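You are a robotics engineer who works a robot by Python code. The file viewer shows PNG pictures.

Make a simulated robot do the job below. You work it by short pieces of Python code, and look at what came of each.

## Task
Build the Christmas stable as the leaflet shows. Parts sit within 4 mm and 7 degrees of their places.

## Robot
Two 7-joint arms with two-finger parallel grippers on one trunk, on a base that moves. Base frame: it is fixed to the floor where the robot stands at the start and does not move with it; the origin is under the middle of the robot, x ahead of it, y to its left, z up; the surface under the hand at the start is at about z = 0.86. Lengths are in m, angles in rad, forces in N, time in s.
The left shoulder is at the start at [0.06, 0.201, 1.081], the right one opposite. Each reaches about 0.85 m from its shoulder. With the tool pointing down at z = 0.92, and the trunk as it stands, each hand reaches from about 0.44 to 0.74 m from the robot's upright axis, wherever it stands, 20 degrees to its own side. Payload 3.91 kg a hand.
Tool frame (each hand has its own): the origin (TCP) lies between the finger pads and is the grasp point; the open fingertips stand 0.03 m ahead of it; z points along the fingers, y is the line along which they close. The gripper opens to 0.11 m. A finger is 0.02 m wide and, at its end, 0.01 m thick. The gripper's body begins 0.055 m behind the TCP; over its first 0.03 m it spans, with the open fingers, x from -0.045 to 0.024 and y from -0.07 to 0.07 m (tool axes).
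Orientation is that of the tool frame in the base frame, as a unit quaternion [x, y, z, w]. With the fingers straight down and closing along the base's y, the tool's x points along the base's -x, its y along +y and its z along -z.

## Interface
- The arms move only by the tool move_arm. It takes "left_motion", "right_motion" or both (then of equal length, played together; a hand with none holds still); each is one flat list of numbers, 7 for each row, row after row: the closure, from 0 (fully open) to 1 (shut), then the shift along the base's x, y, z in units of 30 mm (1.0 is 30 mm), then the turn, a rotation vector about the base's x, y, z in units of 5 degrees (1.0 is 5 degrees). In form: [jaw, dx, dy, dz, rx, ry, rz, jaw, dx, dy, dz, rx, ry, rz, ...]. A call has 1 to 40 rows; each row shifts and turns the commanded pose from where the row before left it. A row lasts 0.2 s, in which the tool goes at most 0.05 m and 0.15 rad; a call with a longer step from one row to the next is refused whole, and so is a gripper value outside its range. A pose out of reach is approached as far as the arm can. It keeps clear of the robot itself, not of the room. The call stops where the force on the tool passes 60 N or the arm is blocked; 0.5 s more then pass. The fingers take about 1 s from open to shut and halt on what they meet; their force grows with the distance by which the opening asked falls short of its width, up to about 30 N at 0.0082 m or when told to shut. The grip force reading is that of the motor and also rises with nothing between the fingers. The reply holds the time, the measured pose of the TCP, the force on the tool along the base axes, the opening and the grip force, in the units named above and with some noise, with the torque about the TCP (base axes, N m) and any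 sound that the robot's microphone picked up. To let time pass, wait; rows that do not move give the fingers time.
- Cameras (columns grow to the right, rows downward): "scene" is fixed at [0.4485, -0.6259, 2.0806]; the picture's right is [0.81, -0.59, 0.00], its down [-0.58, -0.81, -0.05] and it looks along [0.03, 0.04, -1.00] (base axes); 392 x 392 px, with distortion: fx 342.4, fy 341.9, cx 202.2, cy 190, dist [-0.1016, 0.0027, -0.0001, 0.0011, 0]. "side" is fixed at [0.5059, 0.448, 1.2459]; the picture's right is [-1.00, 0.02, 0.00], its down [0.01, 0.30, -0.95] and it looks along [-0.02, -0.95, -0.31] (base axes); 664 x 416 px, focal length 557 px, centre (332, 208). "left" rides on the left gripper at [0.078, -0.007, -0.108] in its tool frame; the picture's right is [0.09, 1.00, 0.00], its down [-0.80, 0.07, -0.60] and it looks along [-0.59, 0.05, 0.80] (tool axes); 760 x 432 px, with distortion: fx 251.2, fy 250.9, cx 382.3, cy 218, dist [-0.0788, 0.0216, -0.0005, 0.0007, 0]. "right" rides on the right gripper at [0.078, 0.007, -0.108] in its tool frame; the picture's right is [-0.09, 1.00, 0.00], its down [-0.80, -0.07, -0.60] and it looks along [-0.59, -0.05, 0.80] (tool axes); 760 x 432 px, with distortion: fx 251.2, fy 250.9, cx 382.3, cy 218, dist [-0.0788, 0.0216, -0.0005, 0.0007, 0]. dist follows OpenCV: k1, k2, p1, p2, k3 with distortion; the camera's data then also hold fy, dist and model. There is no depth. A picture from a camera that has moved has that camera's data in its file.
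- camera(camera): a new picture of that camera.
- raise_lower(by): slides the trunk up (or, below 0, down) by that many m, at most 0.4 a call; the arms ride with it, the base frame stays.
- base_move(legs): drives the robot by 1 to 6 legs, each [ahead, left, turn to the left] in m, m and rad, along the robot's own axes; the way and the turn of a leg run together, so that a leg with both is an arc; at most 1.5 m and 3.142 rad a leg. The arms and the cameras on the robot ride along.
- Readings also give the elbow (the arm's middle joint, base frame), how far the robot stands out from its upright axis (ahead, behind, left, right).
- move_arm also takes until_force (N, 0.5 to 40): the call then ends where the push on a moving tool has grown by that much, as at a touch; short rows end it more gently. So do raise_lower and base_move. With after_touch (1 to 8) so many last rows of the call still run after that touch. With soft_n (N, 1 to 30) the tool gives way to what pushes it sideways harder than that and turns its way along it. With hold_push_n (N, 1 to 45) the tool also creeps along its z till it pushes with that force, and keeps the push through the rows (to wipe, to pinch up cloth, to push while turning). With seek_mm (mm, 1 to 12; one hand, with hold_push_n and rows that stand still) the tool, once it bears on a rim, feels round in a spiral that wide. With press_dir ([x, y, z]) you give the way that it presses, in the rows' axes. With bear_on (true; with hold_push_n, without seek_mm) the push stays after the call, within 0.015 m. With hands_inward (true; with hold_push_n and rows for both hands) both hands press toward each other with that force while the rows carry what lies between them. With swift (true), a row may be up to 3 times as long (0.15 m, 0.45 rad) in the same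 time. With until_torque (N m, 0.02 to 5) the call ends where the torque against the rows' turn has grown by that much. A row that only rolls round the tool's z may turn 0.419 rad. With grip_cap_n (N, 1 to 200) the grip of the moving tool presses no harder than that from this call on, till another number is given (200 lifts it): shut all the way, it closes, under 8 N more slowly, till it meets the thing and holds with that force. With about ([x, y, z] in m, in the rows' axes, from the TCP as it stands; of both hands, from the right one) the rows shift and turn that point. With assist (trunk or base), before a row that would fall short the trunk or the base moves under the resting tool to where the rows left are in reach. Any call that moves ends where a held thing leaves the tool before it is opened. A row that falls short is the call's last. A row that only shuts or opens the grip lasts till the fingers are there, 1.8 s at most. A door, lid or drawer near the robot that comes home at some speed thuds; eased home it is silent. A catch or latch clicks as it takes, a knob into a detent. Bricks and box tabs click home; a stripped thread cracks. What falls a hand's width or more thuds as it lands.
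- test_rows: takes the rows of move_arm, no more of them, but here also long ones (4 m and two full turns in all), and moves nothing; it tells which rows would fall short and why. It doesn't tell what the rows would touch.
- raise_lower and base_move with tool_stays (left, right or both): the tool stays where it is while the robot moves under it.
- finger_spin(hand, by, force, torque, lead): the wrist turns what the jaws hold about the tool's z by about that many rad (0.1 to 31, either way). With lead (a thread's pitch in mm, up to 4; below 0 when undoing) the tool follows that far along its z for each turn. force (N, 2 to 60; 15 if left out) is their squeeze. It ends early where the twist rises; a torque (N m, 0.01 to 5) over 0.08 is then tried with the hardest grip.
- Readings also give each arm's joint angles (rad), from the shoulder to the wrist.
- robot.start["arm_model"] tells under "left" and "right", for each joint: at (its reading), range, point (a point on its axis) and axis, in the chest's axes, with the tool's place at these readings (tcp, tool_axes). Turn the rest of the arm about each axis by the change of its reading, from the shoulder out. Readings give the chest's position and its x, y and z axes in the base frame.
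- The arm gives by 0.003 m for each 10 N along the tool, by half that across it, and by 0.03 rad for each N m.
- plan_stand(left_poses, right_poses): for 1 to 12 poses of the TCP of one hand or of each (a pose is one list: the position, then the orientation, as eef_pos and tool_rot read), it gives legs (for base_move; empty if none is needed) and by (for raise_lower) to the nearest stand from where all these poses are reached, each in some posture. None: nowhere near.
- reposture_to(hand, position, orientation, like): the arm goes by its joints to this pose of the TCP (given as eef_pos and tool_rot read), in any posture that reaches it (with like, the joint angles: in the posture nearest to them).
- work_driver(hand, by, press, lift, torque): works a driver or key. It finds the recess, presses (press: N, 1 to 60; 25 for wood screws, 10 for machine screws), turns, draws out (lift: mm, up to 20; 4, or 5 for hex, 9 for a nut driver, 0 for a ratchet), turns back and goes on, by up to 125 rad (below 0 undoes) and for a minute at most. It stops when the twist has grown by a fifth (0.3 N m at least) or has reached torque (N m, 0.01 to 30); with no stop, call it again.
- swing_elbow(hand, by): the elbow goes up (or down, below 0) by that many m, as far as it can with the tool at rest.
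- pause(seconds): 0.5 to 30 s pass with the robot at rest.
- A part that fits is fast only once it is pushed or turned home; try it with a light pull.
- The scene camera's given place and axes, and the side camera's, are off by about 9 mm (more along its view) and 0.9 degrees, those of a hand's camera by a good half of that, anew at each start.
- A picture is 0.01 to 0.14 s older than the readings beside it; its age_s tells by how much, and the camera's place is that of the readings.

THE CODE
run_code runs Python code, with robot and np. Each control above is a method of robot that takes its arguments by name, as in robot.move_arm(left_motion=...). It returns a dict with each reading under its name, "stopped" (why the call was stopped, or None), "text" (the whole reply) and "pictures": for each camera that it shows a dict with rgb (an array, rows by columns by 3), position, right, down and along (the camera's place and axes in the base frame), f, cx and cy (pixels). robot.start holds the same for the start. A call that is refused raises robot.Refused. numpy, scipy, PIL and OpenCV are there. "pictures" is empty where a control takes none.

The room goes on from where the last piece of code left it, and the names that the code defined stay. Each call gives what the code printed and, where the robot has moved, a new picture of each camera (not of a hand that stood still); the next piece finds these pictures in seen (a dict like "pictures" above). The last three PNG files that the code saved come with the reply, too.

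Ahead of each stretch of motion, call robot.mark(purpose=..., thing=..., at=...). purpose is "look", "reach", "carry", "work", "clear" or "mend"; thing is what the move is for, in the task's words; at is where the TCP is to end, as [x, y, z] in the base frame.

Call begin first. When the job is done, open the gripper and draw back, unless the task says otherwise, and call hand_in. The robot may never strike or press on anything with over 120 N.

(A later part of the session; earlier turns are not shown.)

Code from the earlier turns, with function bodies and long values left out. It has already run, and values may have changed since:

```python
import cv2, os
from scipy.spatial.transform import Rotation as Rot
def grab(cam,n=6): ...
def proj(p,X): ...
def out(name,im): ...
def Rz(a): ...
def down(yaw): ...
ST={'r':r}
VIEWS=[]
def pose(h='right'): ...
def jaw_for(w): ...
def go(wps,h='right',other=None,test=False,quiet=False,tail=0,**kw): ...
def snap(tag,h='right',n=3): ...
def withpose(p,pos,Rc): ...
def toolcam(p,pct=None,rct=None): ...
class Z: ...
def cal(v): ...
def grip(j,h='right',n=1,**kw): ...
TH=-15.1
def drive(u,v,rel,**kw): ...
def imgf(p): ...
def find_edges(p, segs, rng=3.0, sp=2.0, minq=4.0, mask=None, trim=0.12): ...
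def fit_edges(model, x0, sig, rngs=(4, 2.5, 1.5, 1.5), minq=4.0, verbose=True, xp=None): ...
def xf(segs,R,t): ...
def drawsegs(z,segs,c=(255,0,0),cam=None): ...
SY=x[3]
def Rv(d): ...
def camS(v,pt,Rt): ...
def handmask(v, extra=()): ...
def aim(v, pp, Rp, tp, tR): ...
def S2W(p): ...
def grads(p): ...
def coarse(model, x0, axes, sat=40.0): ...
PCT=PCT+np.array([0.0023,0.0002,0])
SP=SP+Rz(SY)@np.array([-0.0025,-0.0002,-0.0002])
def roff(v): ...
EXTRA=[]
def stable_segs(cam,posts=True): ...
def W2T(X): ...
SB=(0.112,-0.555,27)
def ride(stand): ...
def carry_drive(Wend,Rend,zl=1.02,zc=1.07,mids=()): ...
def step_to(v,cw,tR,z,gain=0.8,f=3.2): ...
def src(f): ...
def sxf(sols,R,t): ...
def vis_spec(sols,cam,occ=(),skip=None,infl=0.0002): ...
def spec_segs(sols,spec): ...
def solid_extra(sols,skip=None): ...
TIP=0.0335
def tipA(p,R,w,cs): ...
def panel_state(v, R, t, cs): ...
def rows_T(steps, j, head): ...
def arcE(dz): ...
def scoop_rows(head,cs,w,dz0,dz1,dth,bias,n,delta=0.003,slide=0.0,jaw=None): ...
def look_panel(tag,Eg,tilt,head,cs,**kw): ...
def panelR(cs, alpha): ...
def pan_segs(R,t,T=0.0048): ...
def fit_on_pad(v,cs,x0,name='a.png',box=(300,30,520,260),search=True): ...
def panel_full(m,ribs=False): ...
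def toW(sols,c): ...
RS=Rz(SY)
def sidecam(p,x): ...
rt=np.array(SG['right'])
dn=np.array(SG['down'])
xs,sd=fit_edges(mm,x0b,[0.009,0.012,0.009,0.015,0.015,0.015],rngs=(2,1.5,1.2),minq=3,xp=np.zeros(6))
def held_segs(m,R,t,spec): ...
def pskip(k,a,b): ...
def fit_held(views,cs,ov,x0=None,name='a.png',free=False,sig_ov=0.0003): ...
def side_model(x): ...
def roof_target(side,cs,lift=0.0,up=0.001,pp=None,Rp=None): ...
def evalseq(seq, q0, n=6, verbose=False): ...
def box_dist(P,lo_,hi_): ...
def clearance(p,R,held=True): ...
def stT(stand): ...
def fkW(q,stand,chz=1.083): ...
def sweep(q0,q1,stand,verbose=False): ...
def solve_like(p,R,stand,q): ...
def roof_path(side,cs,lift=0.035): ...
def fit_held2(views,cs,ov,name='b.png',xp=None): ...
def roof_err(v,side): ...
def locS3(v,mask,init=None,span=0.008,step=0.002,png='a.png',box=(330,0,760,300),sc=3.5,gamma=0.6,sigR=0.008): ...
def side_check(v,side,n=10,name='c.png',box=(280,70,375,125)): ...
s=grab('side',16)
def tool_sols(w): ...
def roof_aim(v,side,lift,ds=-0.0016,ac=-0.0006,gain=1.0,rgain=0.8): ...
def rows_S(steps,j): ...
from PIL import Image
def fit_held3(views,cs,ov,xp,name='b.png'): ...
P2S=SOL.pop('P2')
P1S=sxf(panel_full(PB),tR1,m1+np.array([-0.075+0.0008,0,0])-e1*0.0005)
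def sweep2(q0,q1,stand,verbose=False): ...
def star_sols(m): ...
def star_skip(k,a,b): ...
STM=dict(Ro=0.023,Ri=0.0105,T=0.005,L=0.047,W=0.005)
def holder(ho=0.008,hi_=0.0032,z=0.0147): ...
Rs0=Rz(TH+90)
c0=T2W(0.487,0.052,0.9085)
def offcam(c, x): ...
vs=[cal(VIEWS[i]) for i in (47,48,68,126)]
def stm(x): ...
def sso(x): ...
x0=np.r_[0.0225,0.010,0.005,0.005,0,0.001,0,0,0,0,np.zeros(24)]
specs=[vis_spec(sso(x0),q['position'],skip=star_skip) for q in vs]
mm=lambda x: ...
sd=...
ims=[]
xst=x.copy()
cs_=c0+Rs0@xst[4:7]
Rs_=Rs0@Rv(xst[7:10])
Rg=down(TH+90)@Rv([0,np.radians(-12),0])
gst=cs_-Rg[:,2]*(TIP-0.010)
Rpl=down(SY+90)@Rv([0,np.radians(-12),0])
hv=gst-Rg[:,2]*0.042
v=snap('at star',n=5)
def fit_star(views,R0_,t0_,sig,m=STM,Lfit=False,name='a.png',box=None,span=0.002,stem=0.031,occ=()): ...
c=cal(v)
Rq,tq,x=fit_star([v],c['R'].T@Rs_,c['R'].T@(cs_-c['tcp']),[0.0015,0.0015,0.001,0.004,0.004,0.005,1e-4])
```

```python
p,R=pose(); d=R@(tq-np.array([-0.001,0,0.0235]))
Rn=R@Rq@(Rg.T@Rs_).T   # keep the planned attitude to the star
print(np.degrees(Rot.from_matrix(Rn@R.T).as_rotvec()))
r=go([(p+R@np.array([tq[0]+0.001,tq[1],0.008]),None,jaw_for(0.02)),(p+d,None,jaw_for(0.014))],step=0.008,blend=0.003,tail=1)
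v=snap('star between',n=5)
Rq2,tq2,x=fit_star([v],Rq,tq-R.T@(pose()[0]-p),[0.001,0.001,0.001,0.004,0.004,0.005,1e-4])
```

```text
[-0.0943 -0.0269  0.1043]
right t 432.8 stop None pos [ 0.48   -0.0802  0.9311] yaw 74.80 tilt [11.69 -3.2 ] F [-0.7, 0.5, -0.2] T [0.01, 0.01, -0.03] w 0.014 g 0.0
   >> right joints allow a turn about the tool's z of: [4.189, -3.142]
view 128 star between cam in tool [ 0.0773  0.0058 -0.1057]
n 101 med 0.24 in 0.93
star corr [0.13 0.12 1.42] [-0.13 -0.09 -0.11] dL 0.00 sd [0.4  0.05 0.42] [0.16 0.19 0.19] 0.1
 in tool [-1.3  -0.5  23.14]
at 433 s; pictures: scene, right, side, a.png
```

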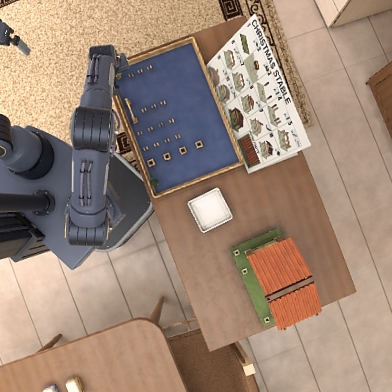

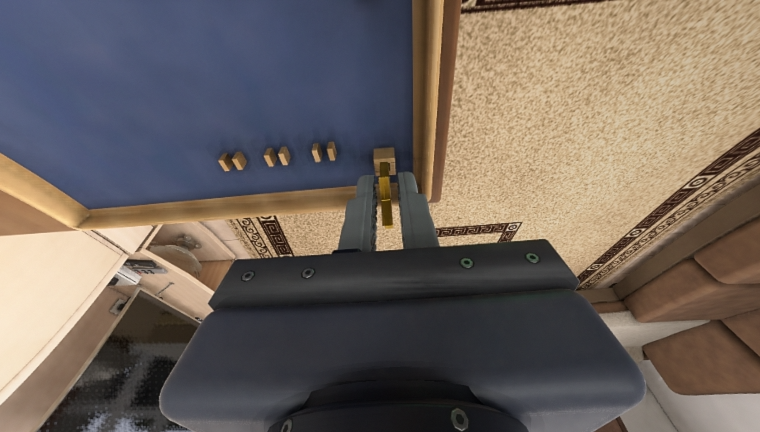

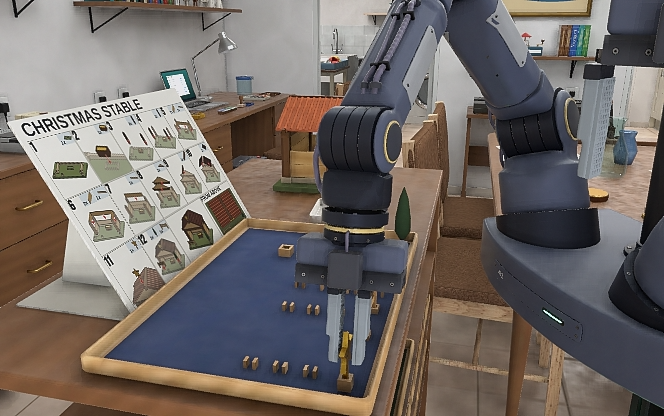

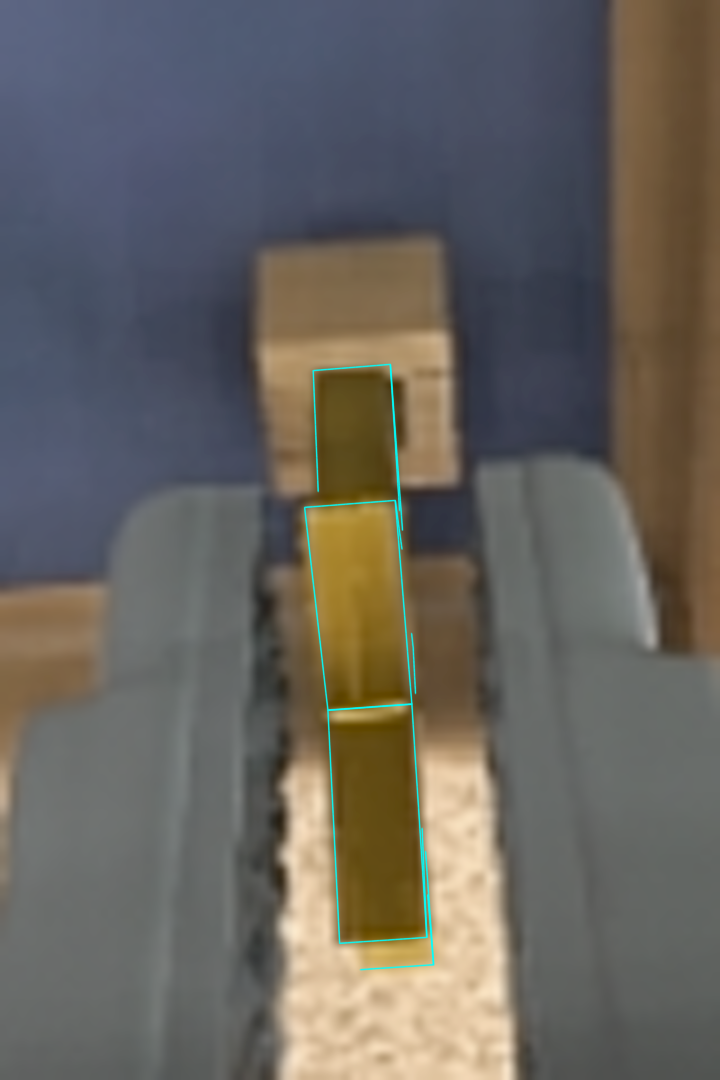

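```python
r=grip(1.0)
vg=snap('star gripped',n=5)
assert 0.003<r['right_gripper_width']<0.007
Rp,pp,x=fit_star([vg],Rq2,tq2*[1,0,1],[0.001,0.0005,0.001,0.004,0.006,0.005,1e-4],name='b.png',span=0)
p,R=pose()
Wst=S2W(np.array([-0.0709,0.0001,0.1846+0.0455-0.012]))-Rpl[:,2]*(TIP-0.010)
robot.mark(purpose='carry',thing='star',at=[float(x) for x in Wst])
r=go([(p+[0,0,0.035],None,None)],step=0.012,until_force=6)
v=snap('star lifted',n=6)
Rp,pp,x=fit_star([v],Rp,pp,[0.001,0.0005,0.001,0.004,0.006,0.005,0.002],Lfit=True,span=0)
```

```text
right t 433.3 stop None pos [ 0.4808 -0.08    0.9299] yaw 74.80 tilt [11.69 -3.2 ] F [-0.14, 0.33, 0.27] T [-0.04, -0.02, -0.03] w 0.0058 g 30.0
   >> right joints allow a turn about the tool's z of: [4.189, -3.142]
view 129 star gripped cam in tool [ 0.0803  0.0072 -0.1091]
n 19 med 0.33 in 0.89
star corr [ 0.08 -0.02  0.12] [-0.  0. -0.] dL 0.00 sd [0.59 0.14 0.81] [0.23 0.34 0.28] 0.1
 in tool [-1.4  -0.02 23.04]
right t 435.2 stop None pos [ 0.4824 -0.0792  0.9646] yaw 74.80 tilt [11.69 -3.2 ] F [0.2, 0.3, 0.9] T [0.0, -0.04, -0.02] w 0.0058 g 30.1
   >> right joints allow a turn about the tool's z of: [4.189, -3.142]
view 130 star lifted cam in tool [ 0.0795  0.0068 -0.109 ]
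n 31 med 0.29 in 0.90
star corr [ 0.05 -0.16 -0.39] [ 0.05 -0.08  0.03] dL 0.33 sd [0.59 0.13 0.8 ] [0.21 0.31 0.28] 0.58
 in tool [-1.37 -0.17 23.43]
at 435 s; pictures: scene, right, side, b.png, a.png
```

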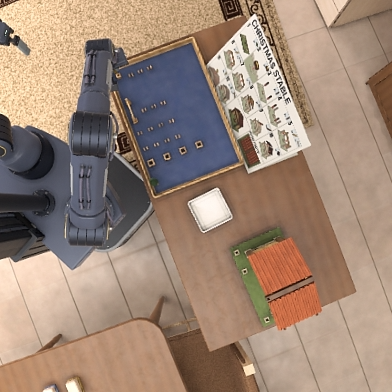

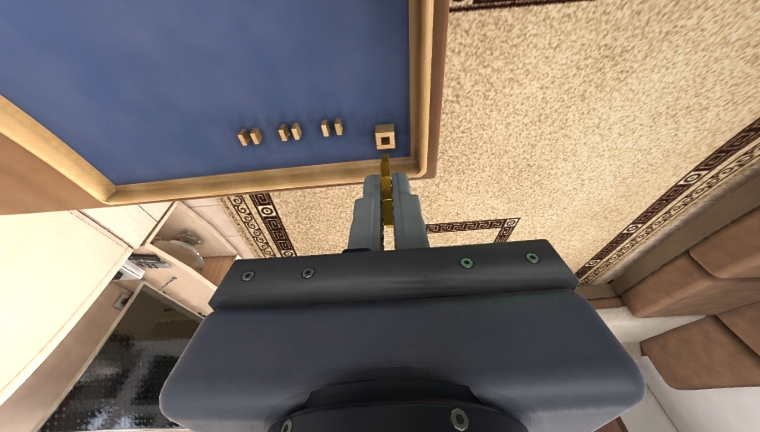

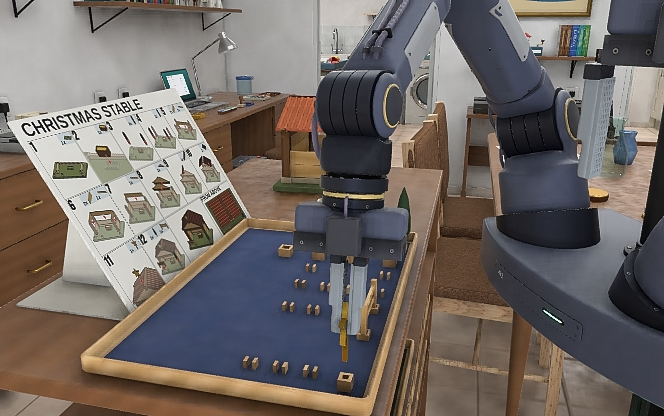

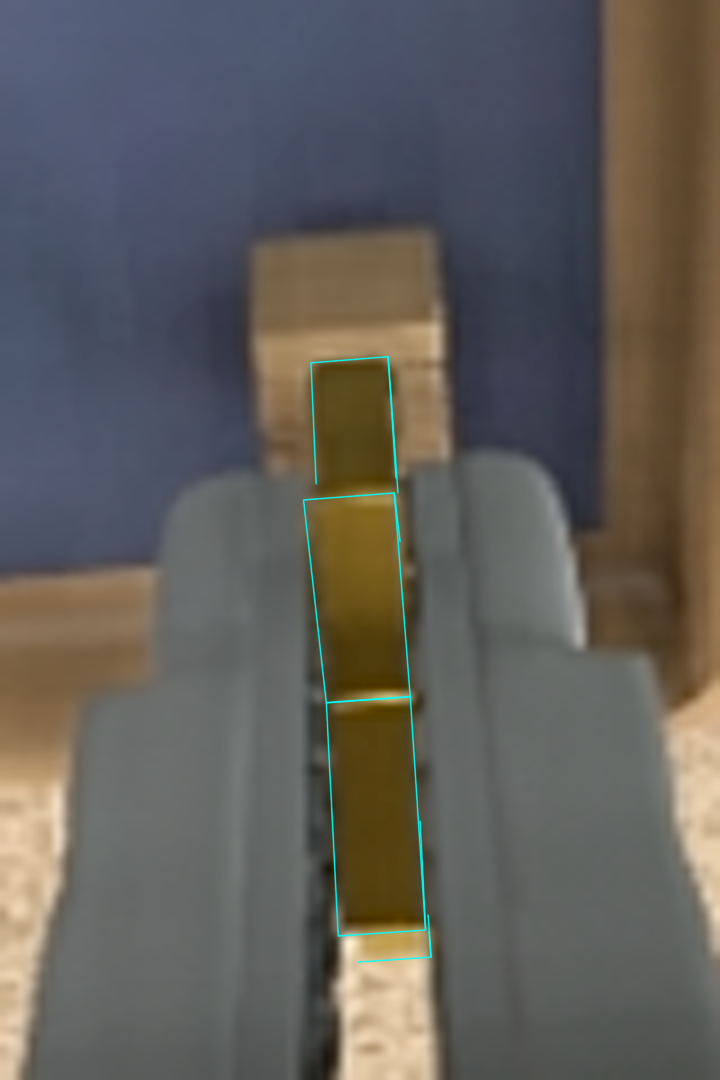

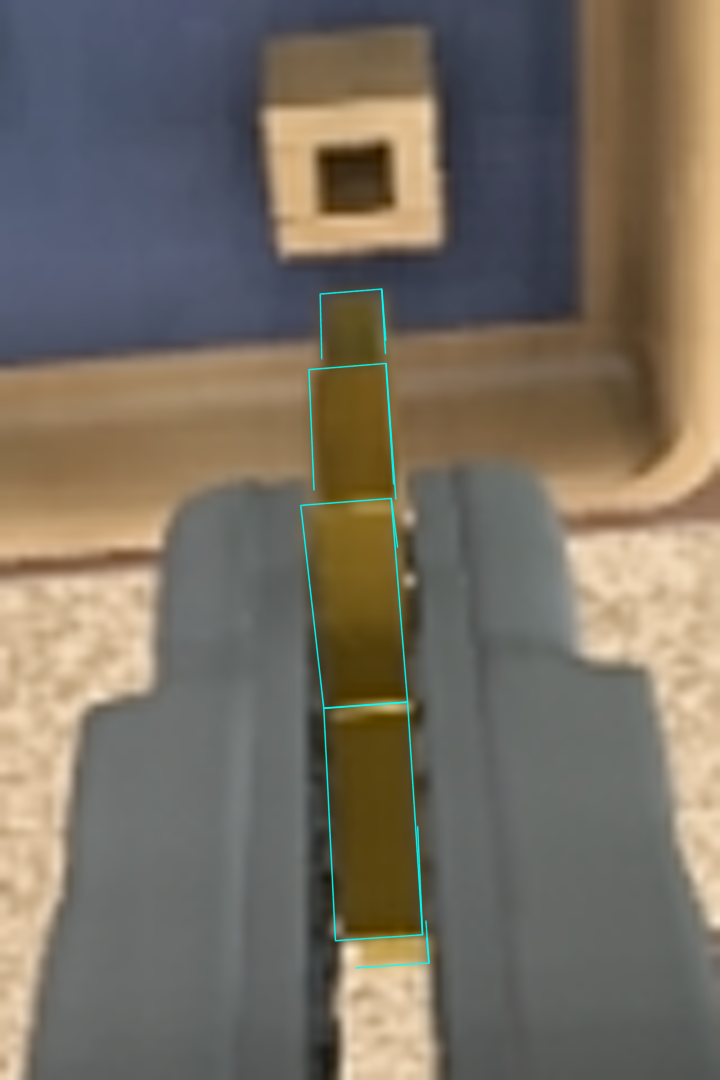

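```python
STM['L']=0.0456
def star_target(dz,da=0,db=0):
    tR=Rz(90); Rn=tR@Rp.T; tp=np.array([-0.0709+da,0.0001+db,0.1846+STM['L']+dz]); return S2W(tp-Rn@pp),RS@Rn
Wend,Rend=star_target(0.020); p,R=pose(); d=ride(SB); W0=Wend-d+[0,0,0.015]
wp=[(p+[0,0,0.06],None,None),(W0,Rend,None)]
t=go(wp,test=True,blend=0.05); print(W2T(W0),W2T(Wend),np.degrees(Rot.from_matrix(Rend@R.T).as_rotvec()))
assert 'every row' in t['text']
r=go(wp,step=0.045,blend=0.05)
vc=snap('star carried',n=5)
r=drive(*SB)
v=snap('star over ridge',n=5)
```

```text
19 rows: every row is in reach
[ 0.6821 -0.5248  1.1736] [ 0.6788 -0.8184  1.1586] [-0.3172  0.0667  2.3978]
right t 439.7 stop None pos [ 0.52   -0.6849  1.1728] yaw 76.97 tilt [11.19 -2.83] F [0.0, 1.1, -0.2] T [-0.03, 0.03, -0.02] w 0.0058 g 30.0
   >> right joints allow a turn about the tool's z of: [5.411, -1.222]
view 131 star carried cam in tool [ 0.0783  0.0064 -0.1084]
right t 442.1 stop None pos [ 0.4427 -0.9635  1.1717] yaw 77.27 tilt [11.38 -2.66] F [0.3, -0.7, -0.5] T [-0.01, 0.05, 0.01] w 0.0058 g 30.2
base [-0.0415, -0.5703, 0.208] uv [ 0.1085 -0.5614] rel 27.0 chest [-0.0375, -0.5678, 1.0831] 12.06954643944393 [0.444, 0.287, 0.422, 0.605]
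view 132 star over ridge cam in tool [ 0.0792  0.0065 -0.1087]
at 442 s; pictures: scene, right, left, side
```

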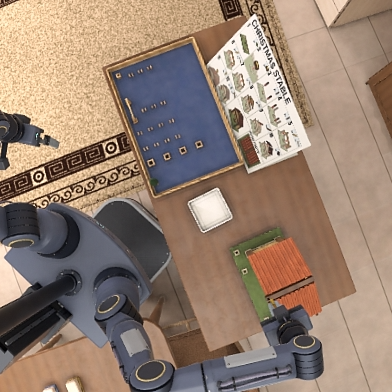

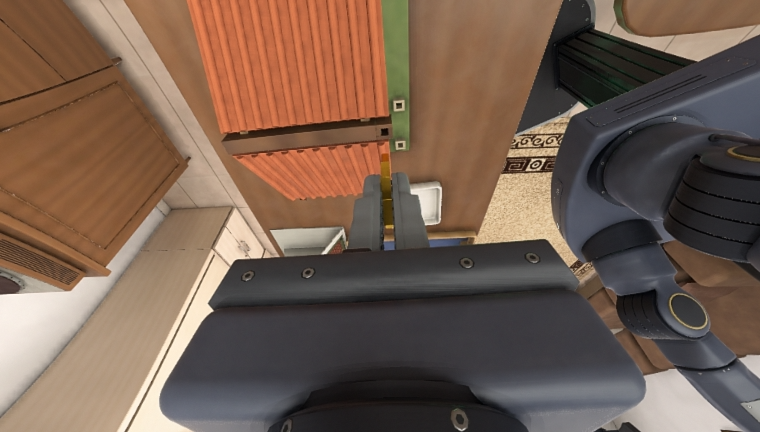

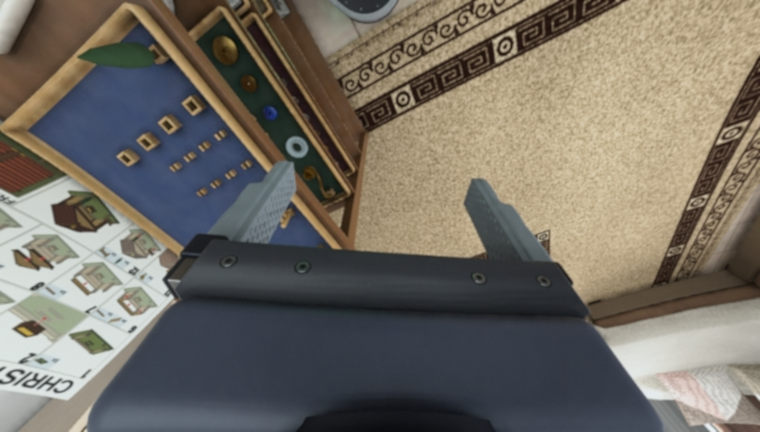

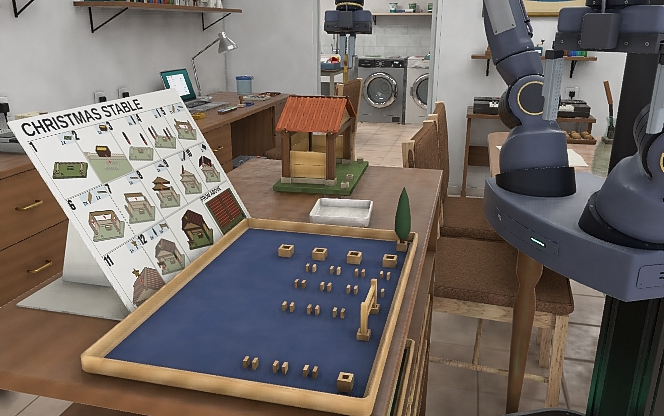

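```python
EXTRA.append(solid_extra(P1S[:1])); EXTRA.append(solid_extra(P2S[:1]))
starpts=np.vstack([s[0] for s in sxf(star_sols(STM),Rp,pp)])
mk=handmask(v,[starpts])
locS3(v,mk,span=0.004,box=(180,0,430,215),sc=5.5)
Image.fromarray(v['rgb'][110:200,350:420]).resize((980,1260),Image.BICUBIC).save('b.png')
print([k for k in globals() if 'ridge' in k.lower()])
```

```text
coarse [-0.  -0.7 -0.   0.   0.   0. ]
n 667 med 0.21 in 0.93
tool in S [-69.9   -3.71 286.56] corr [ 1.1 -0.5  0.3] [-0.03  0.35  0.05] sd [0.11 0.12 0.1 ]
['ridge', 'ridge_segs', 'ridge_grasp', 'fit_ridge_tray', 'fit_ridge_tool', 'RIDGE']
at 442 s; pictures: a.png, b.png
```

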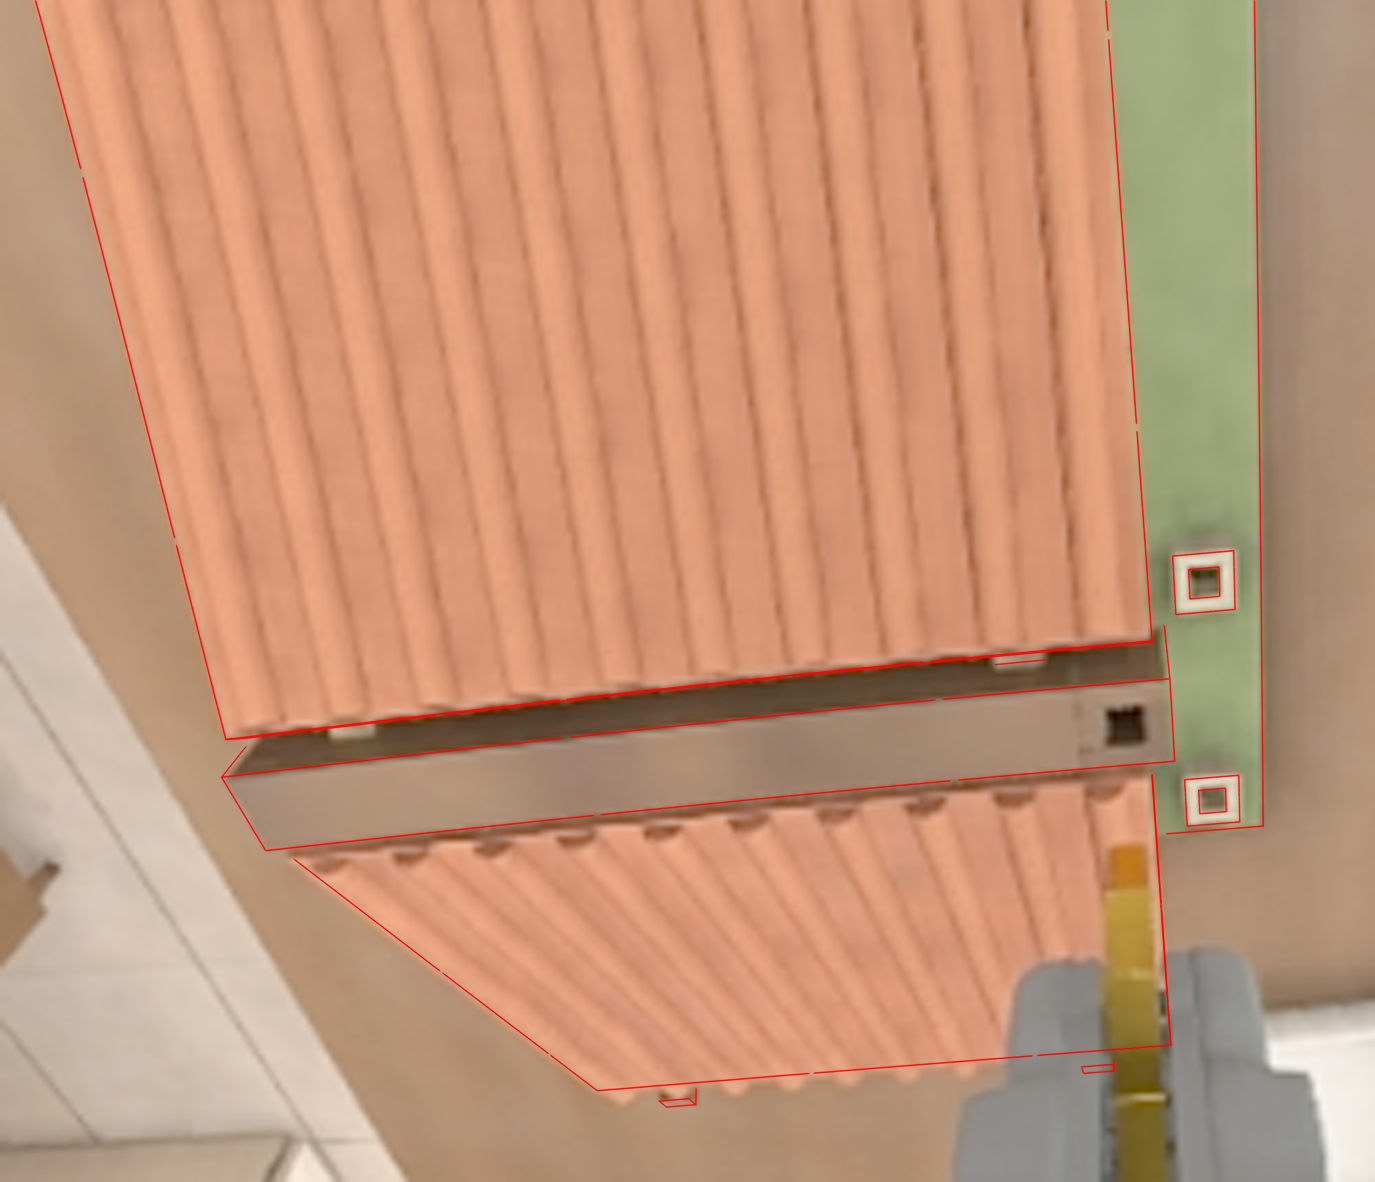

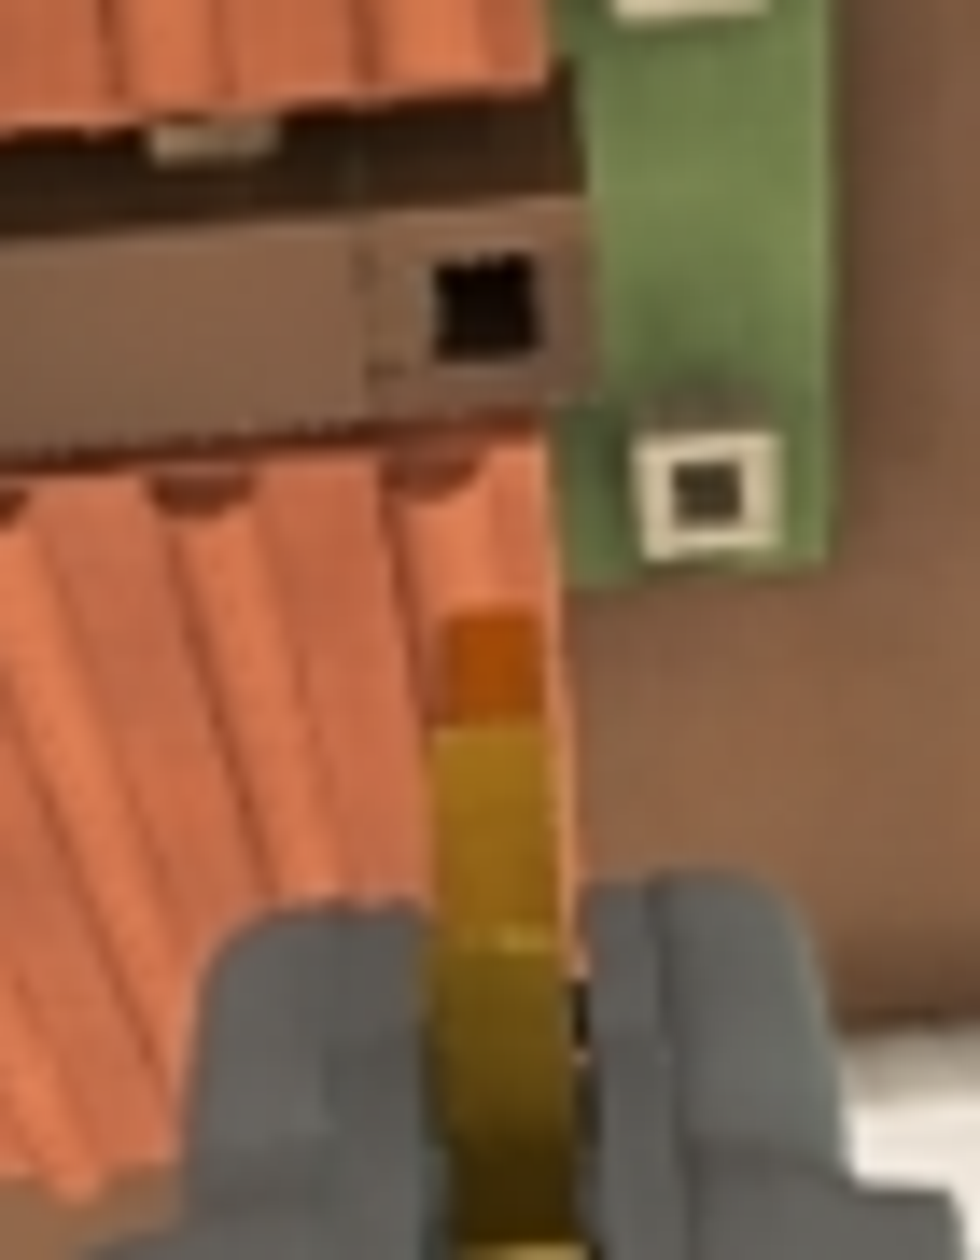

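```python
def fit_star2(views,R0_,t0_,sig,name='c.png'):
    for q in views: imgf(q); grads(q)
    def so(x):
        m=dict(STM); m['L']+=x[6]; m['W']+=x[7]; m['T']+=x[8]
        return sxf(star_sols(m),R0_@Rv(x[3:6]),t0_+R0_@x[:3])
    sp=vis_spec(so(np.zeros(9)),PCT,skip=star_skip)
    # keep cross edges anywhere, lengthwise edges only beyond the fingertips
    s0=spec_segs(so(np.zeros(9)),sp); keep=[]
    for s,sg in zip(sp,s0):
        d=sg[1]-sg[0]; cross=abs(d[1])>0.8*np.linalg.norm(d); u=proj(toolcam(views[0]),(sg[0]+sg[1])/2)
        if cross or u[1]<171: keep.append(s)
    mm=lambda x:[(toolcam(q),spec_segs(so(x),keep),None) for q in views]
    x,sd=fit_edges(mm,np.zeros(9),sig,rngs=(1.5,1.2,1.0),minq=2.5)
    R=R0_@Rv(x[3:6]); t=t0_+R0_@x[:3]; B=t-R[:,2]*(STM['L']+x[6])
    print('corr',np.round(x[:3]*1000,2),np.round(np.degrees(x[3:6]),2),'dL,dW,dT',np.round(x[6:]*1000,2),'sd',np.round(sd*1000,2)); print(' centre',np.round(t*1000,2),'foot',np.round(B*1000,2))
    out(name,np.hstack([drawsegs(Z(c_,(372,143,402,233),14,gamma=0.8),sg,(0,255,255)).im for c_,sg,_ in mm(x)]))
    return R,t,x,B
Rp,pp,x,Bf=fit_star2([VIEWS[130],VIEWS[131],VIEWS[132]],Rp,pp,[0.0006,0.0005,0.0006,0.004,0.004,0.005,0.0008,0.0003,0.0003])
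STM['L']+=x[6]; STM['W']+=x[7]; STM['T']+=x[8]
def sq(c,h):
    P=[np.array(c)+np.array([a*h,b*h,0]) for a,b in((-1,-1),(1,-1),(1,1),(-1,1))]; return [(P[i],P[(i+1)%4],0) for i in range(4)]
def fit_hole(v,c0=(-0.0709,0.0001,0.1846),h=0.0032,mask=None,name='b.png',hsig=0.0003):
    cm=camS(v,*v['S']); mm=lambda x:[(cm,sq(np.array(c0)+[x[0],x[1],0],h+x[2]),mask)]
    x,sd=fit_edges(mm,[0,0,0],[0.001,0.001,hsig],rngs=(1.5,1.2,1.0),minq=3); c=np.array(c0)+[x[0],x[1],0]
    pt,Rt=v['S']; F=pt+Rt@Bf; R=Rt@Rp
    print('hole',np.round(c*1000,2),'half %.2f'%((h+x[2])*1000),'| foot - hole',np.round((F-c)*1000,2),'rot',np.round(np.degrees(Rot.from_matrix(R@Rz(90).T).as_rotvec()),2))
    so=sxf(star_sols(STM),R,pt+Rt@pp); u=proj(cm,c).astype(int)
    z=drawsegs(Z(cm,(u[0]-25,u[1]-20,u[0]+25,u[1]+40),18,gamma=0.7),mm(x)[0][1]); drawsegs(z,spec_segs(so,vis_spec(so,cm['position'],skip=star_skip)),(0,255,255)).save(name)
    return c,F
hc,F=fit_hole(v)
```

```text
n 160 med 0.21 in 0.96
corr [-0.16  0.07 -0.  ] [-0.05 -0.11 -0.03] dL,dW,dT [-0.12 -0.29 -0.27] sd [0.25 0.09 0.27 2.9  2.7  4.62 0.35 0.16 0.1 ]
 centre [-1.21 -0.1  23.4 ] foot [ 8.   -0.12 67.94]
n 12 med 0.18 in 1.00
hole [-70.6   0.4 184.6] half 3.05 | foot - hole [ 0.53  1.82 33.81] rot [0.01 0.22 0.04]
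at 442 s; pictures: c.png, b.png
```

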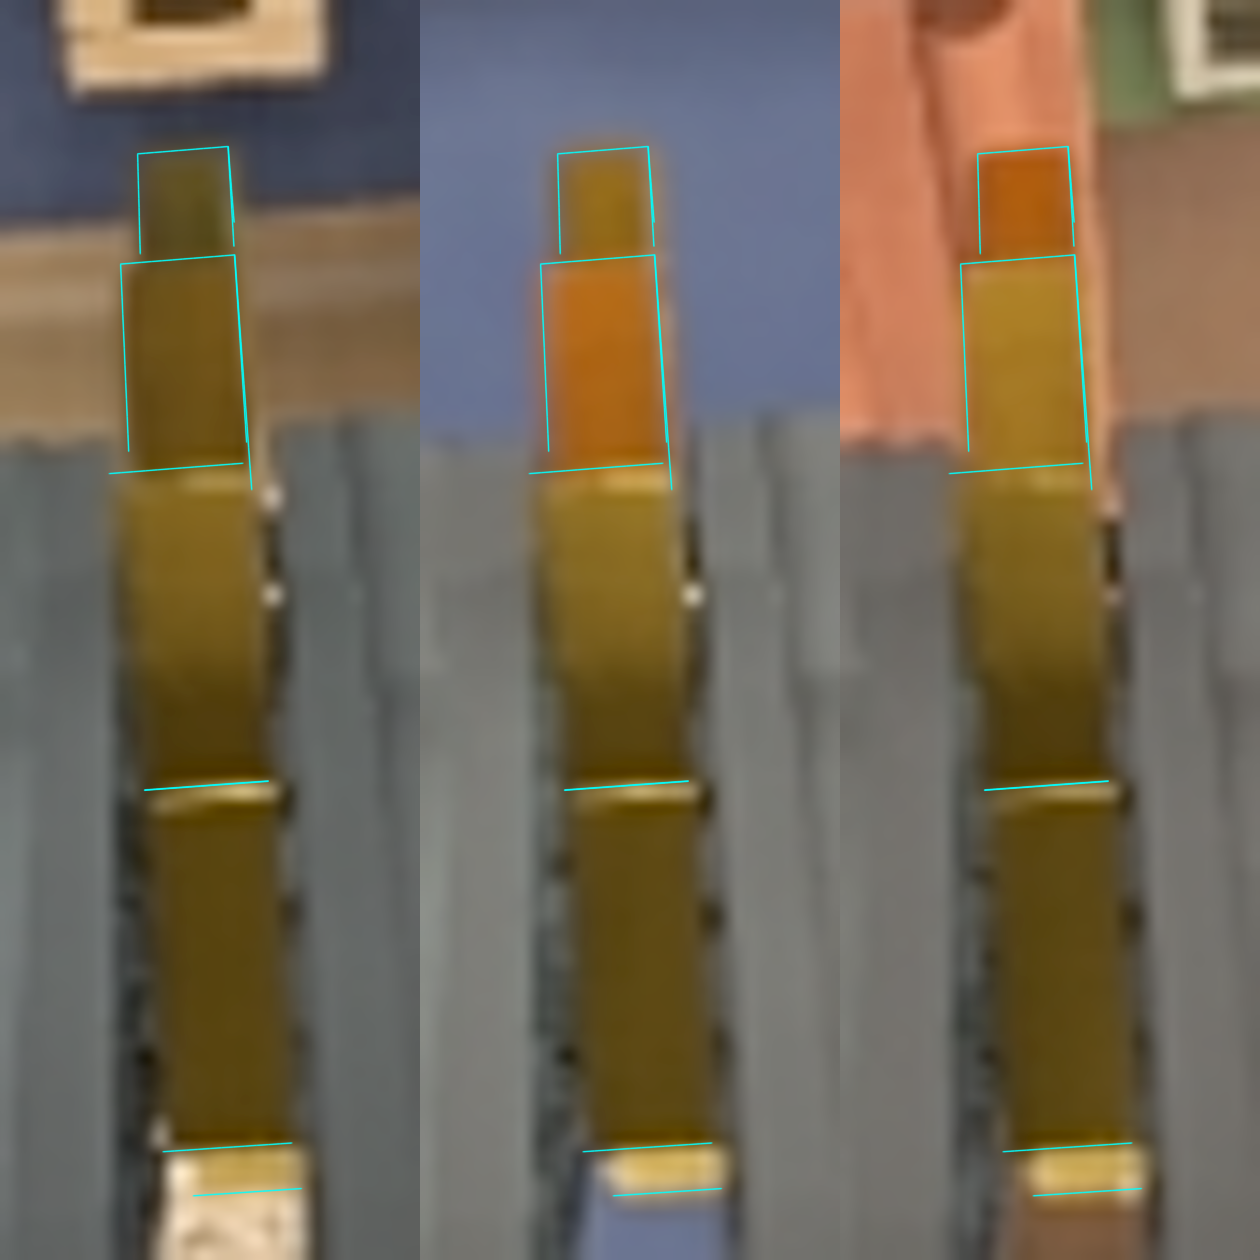

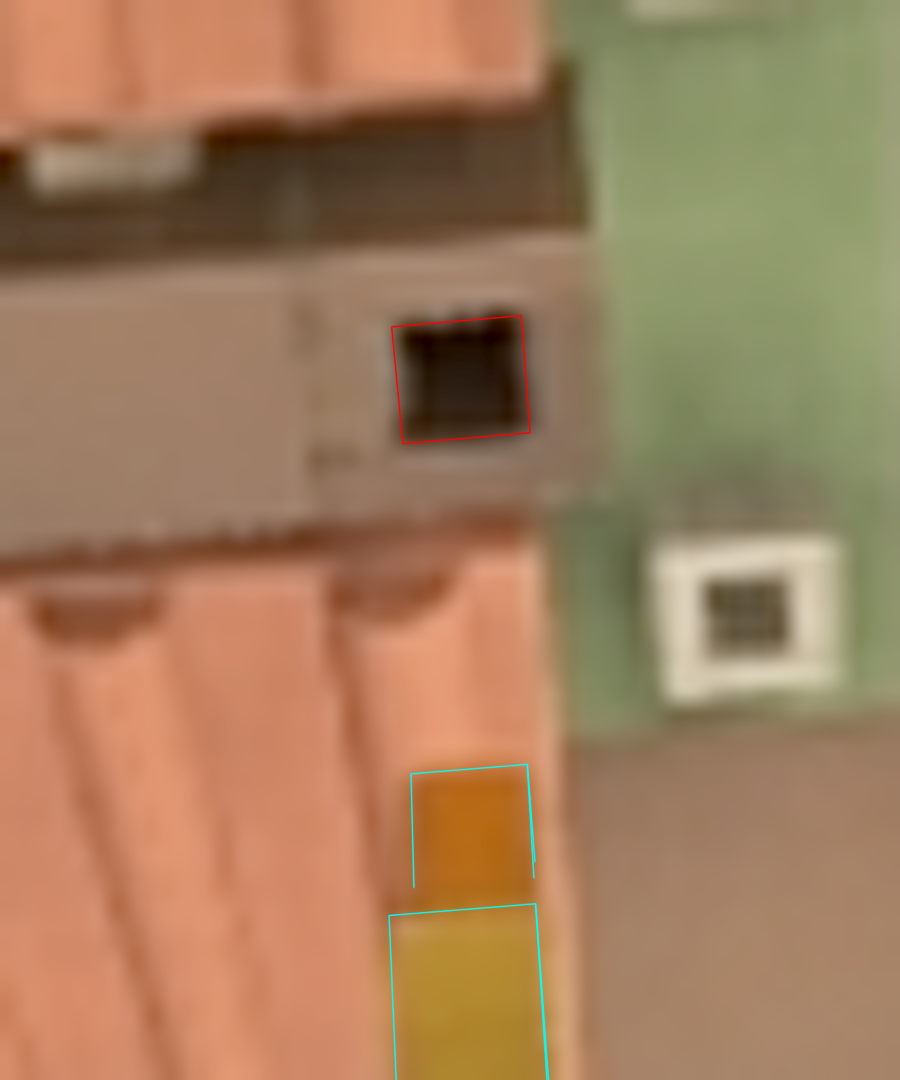

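```python
def star_aim(v,hc,dz,gain=1.0):
    pt,Rt=v['S']; F=pt+Rt@Bf; d=np.array(hc)+[0,0,dz]-F; d[:2]*=gain; return d
d=star_aim(v,hc,0.003); p,R=pose()
r=go([(p+RS@(d*[1,1,0.4]),None,None),(p+RS@d,None,None)],step=0.01,tail=2,blend=0.004)
x=v['dS']; v=snap('star hover',n=6)
locS3(v,mk,init=x,span=0.002,step=0.001,box=(180,0,430,215),sc=5.5)
hm=np.full(v['rgb'].shape[:2],255,np.uint8); u=proj(toolcam(v),starpts); cv2.fillConvexPoly(hm,cv2.convexHull(u.astype(np.int32)),0); hm=cv2.erode(hm,np.ones((3,3),np.uint8))
hc2,F=fit_hole(v,c0=hc,h=0.00305,mask=hm,hsig=0.00005)
print('vs first hole',np.round((F-hc)*1000,2))
s=grab('side',10); Image.fromarray(s['rgb'][55:125,275:365]).resize((1260,980),Image.BICUBIC).save('c.png'); s_hover=s
```

```text
right t 444.3 stop None pos [ 0.4428 -0.9679  1.1418] yaw 77.45 tilt [11.3  -2.71] F [-0.11, -0.34, -0.18] T [0.01, 0.05, -0.01] w 0.0058 g 29.8
   >> right joints allow a turn about the tool's z of: [5.585, -1.222]
view 133 star hover cam in tool [ 0.0786  0.0056 -0.1091]
coarse [-0.6 -0.2 -0.  -0.5  6.   0.8]
n 588 med 0.19 in 0.93
tool in S [-69.82  -7.31 256.59] corr [-0.4 -0.1 -0. ] [-0.    0.41 -0.1 ] sd [0.09 0.11 0.08]
Traceback (most recent call last):
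  File "code193", line 9, in <module>
    hc2,F=fit_hole(v,c0=hc,h=0.00305,mask=hm,hsig=0.00005)
          ~~~~~~~~^^^^^^^^^^^^^^^^^^^^^^^^^^^^^^^^^^^^^^^^
  File "code192", line 25, in fit_hole
    x,sd=fit_edges(mm,[0,0,0],[0.001,0.001,hsig],rngs=(1.5,1.2,1.0),minq=3); c=np.array(c0)+[x[0],x[1],0]
         ~~~~~~~~~^^^^^^^^^^^^^^^^^^^^^^^^^^^^^^^^^^^^^^^^^^^^^^^^^^^^^^^^^
  File "code20", line 49, in fit_edges
    s=least_squares(f,(x-xp)/sig); x=xp+s.x*sig
  File "code20", line 46, in f
    e=np.concatenate(rs)
ValueError: need at least one array to concatenate
at 444 s; pictures: scene, right, side, a.png
```

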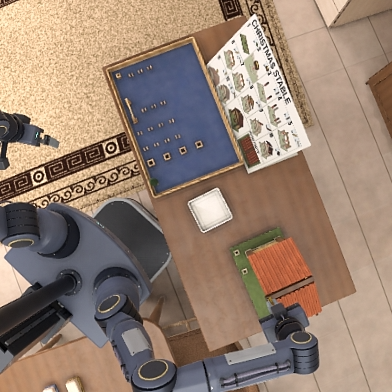

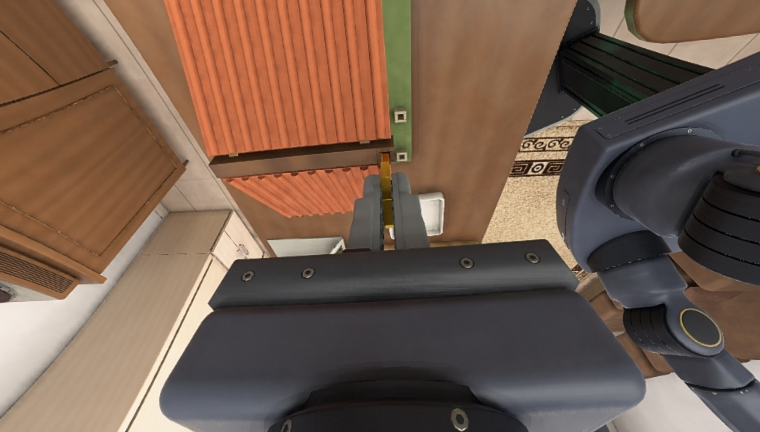

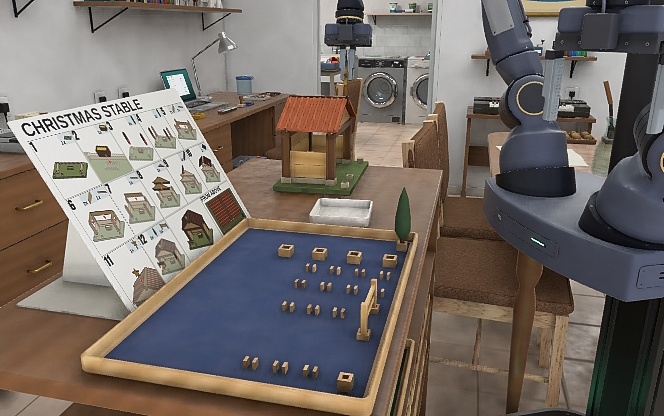

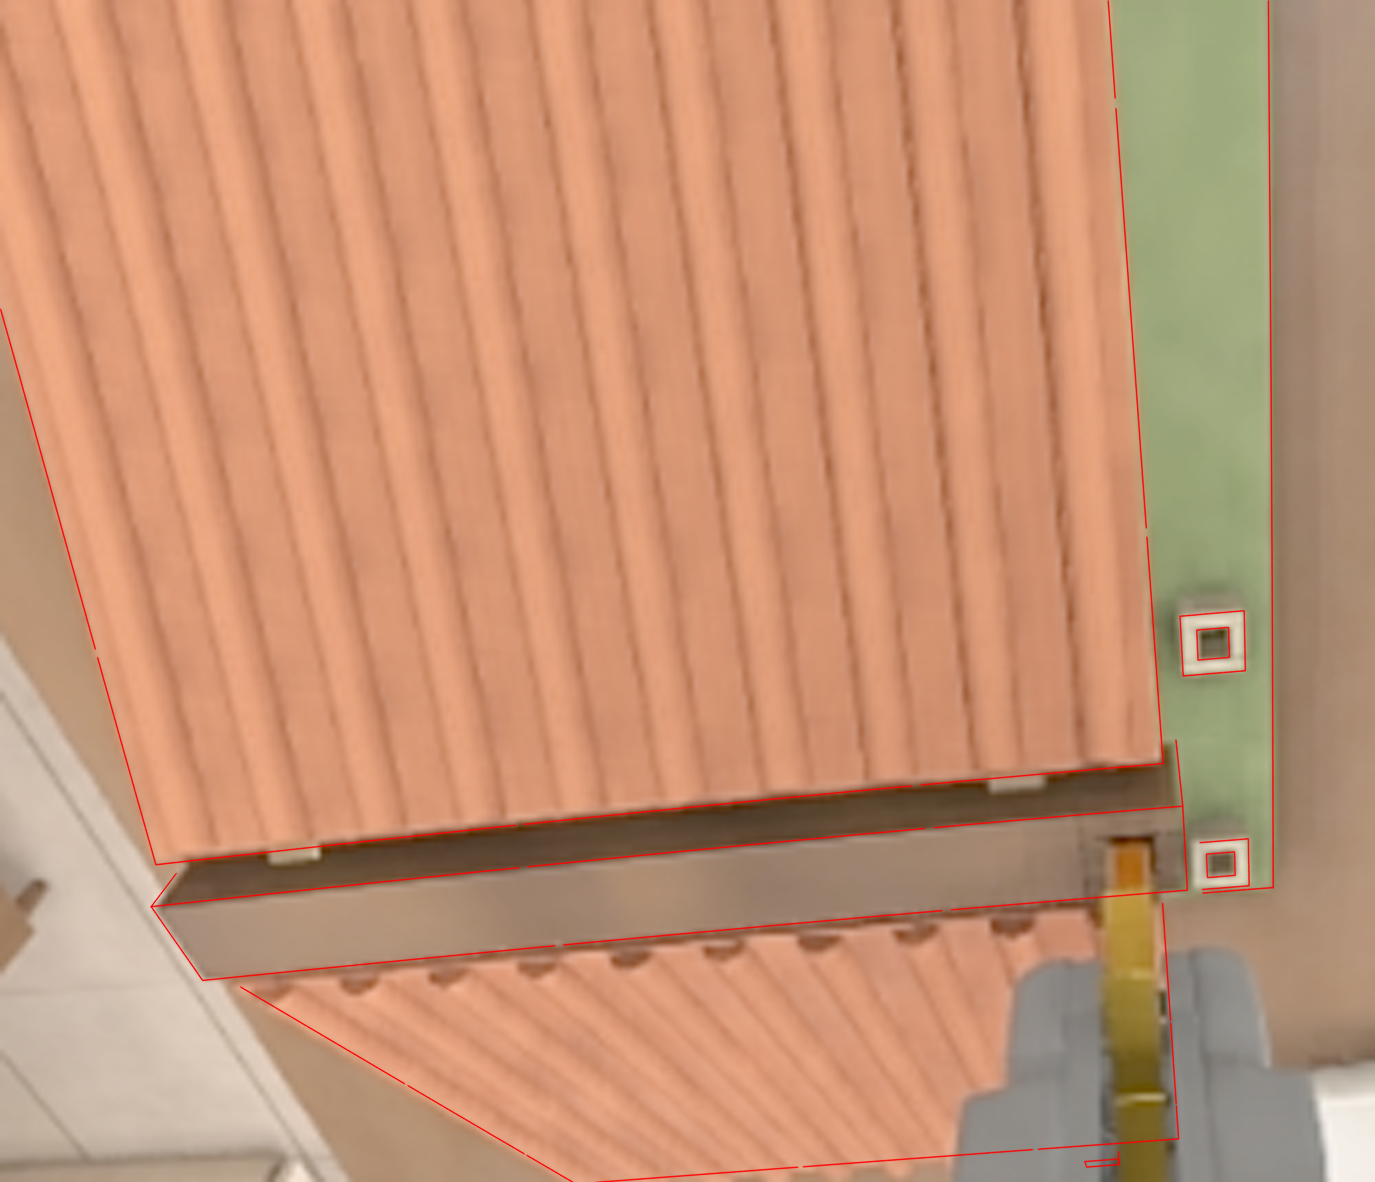

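```python
def star_state(v,name='b.png'):
    cm=camS(v,*v['S']); pt,Rt=v['S']; F=pt+Rt@Bf; R=Rt@Rp
    print('foot - hole',np.round((F-hc)*1000,2),'rot',np.round(np.degrees(Rot.from_matrix(R@Rz(90).T).as_rotvec()),2))
    so=sxf(star_sols(STM),R,pt+Rt@pp); u=proj(cm,hc).astype(int); bx=(u[0]-17,u[1]-20,u[0]+17,u[1]+30)
    z=drawsegs(Z(cm,bx,20,gamma=0.7),sq(hc,0.00305)); drawsegs(z,spec_segs(so,vis_spec(so,cm['position'],skip=star_skip)),(0,255,255))
    out(name,np.hstack([z.im,Z(cm,bx,20,gamma=0.7).im])); return F
def star_side(v,name='c.png',n=12):
    s=grab('side',n); s.pop('all'); imgf(s); grads(s); s0=sidecam(s,xs); cam=RS.T@(s0['position']-SP)
    pt,Rt=v['S']; so=sxf(star_sols(STM),Rt@Rp,pt+Rt@pp); Sg=xf(stable_segs(cam),RS,SP)
    mm=lambda x:[(sidecam(s0,np.r_[0,0,0,rt*x[0]+dn*x[1]]),Sg,None)]
    x,sd=fit_edges(mm,[0,0],[0.002,0.002],rngs=(1.5,1.2),minq=3); s1=mm(x)[0][0]
    bx=(275,68,365,112); z=drawsegs(Z(s1,bx,14,gamma=0.8),Sg); drawsegs(z,xf(spec_segs(so,vis_spec(so,cam,skip=star_skip)),RS,SP),(0,255,255))
    out(name,np.vstack([z.im,Z(s1,bx,14,gamma=0.8).im])); return s1
F=star_state(v); s_hover=star_side(v)
```

```text
foot - hole [ 0.64 -1.77  3.84] rot [ 0.01  0.2  -0.  ]
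n 577 med 0.32 in 0.79
at 444 s; pictures: b.png, c.png
```

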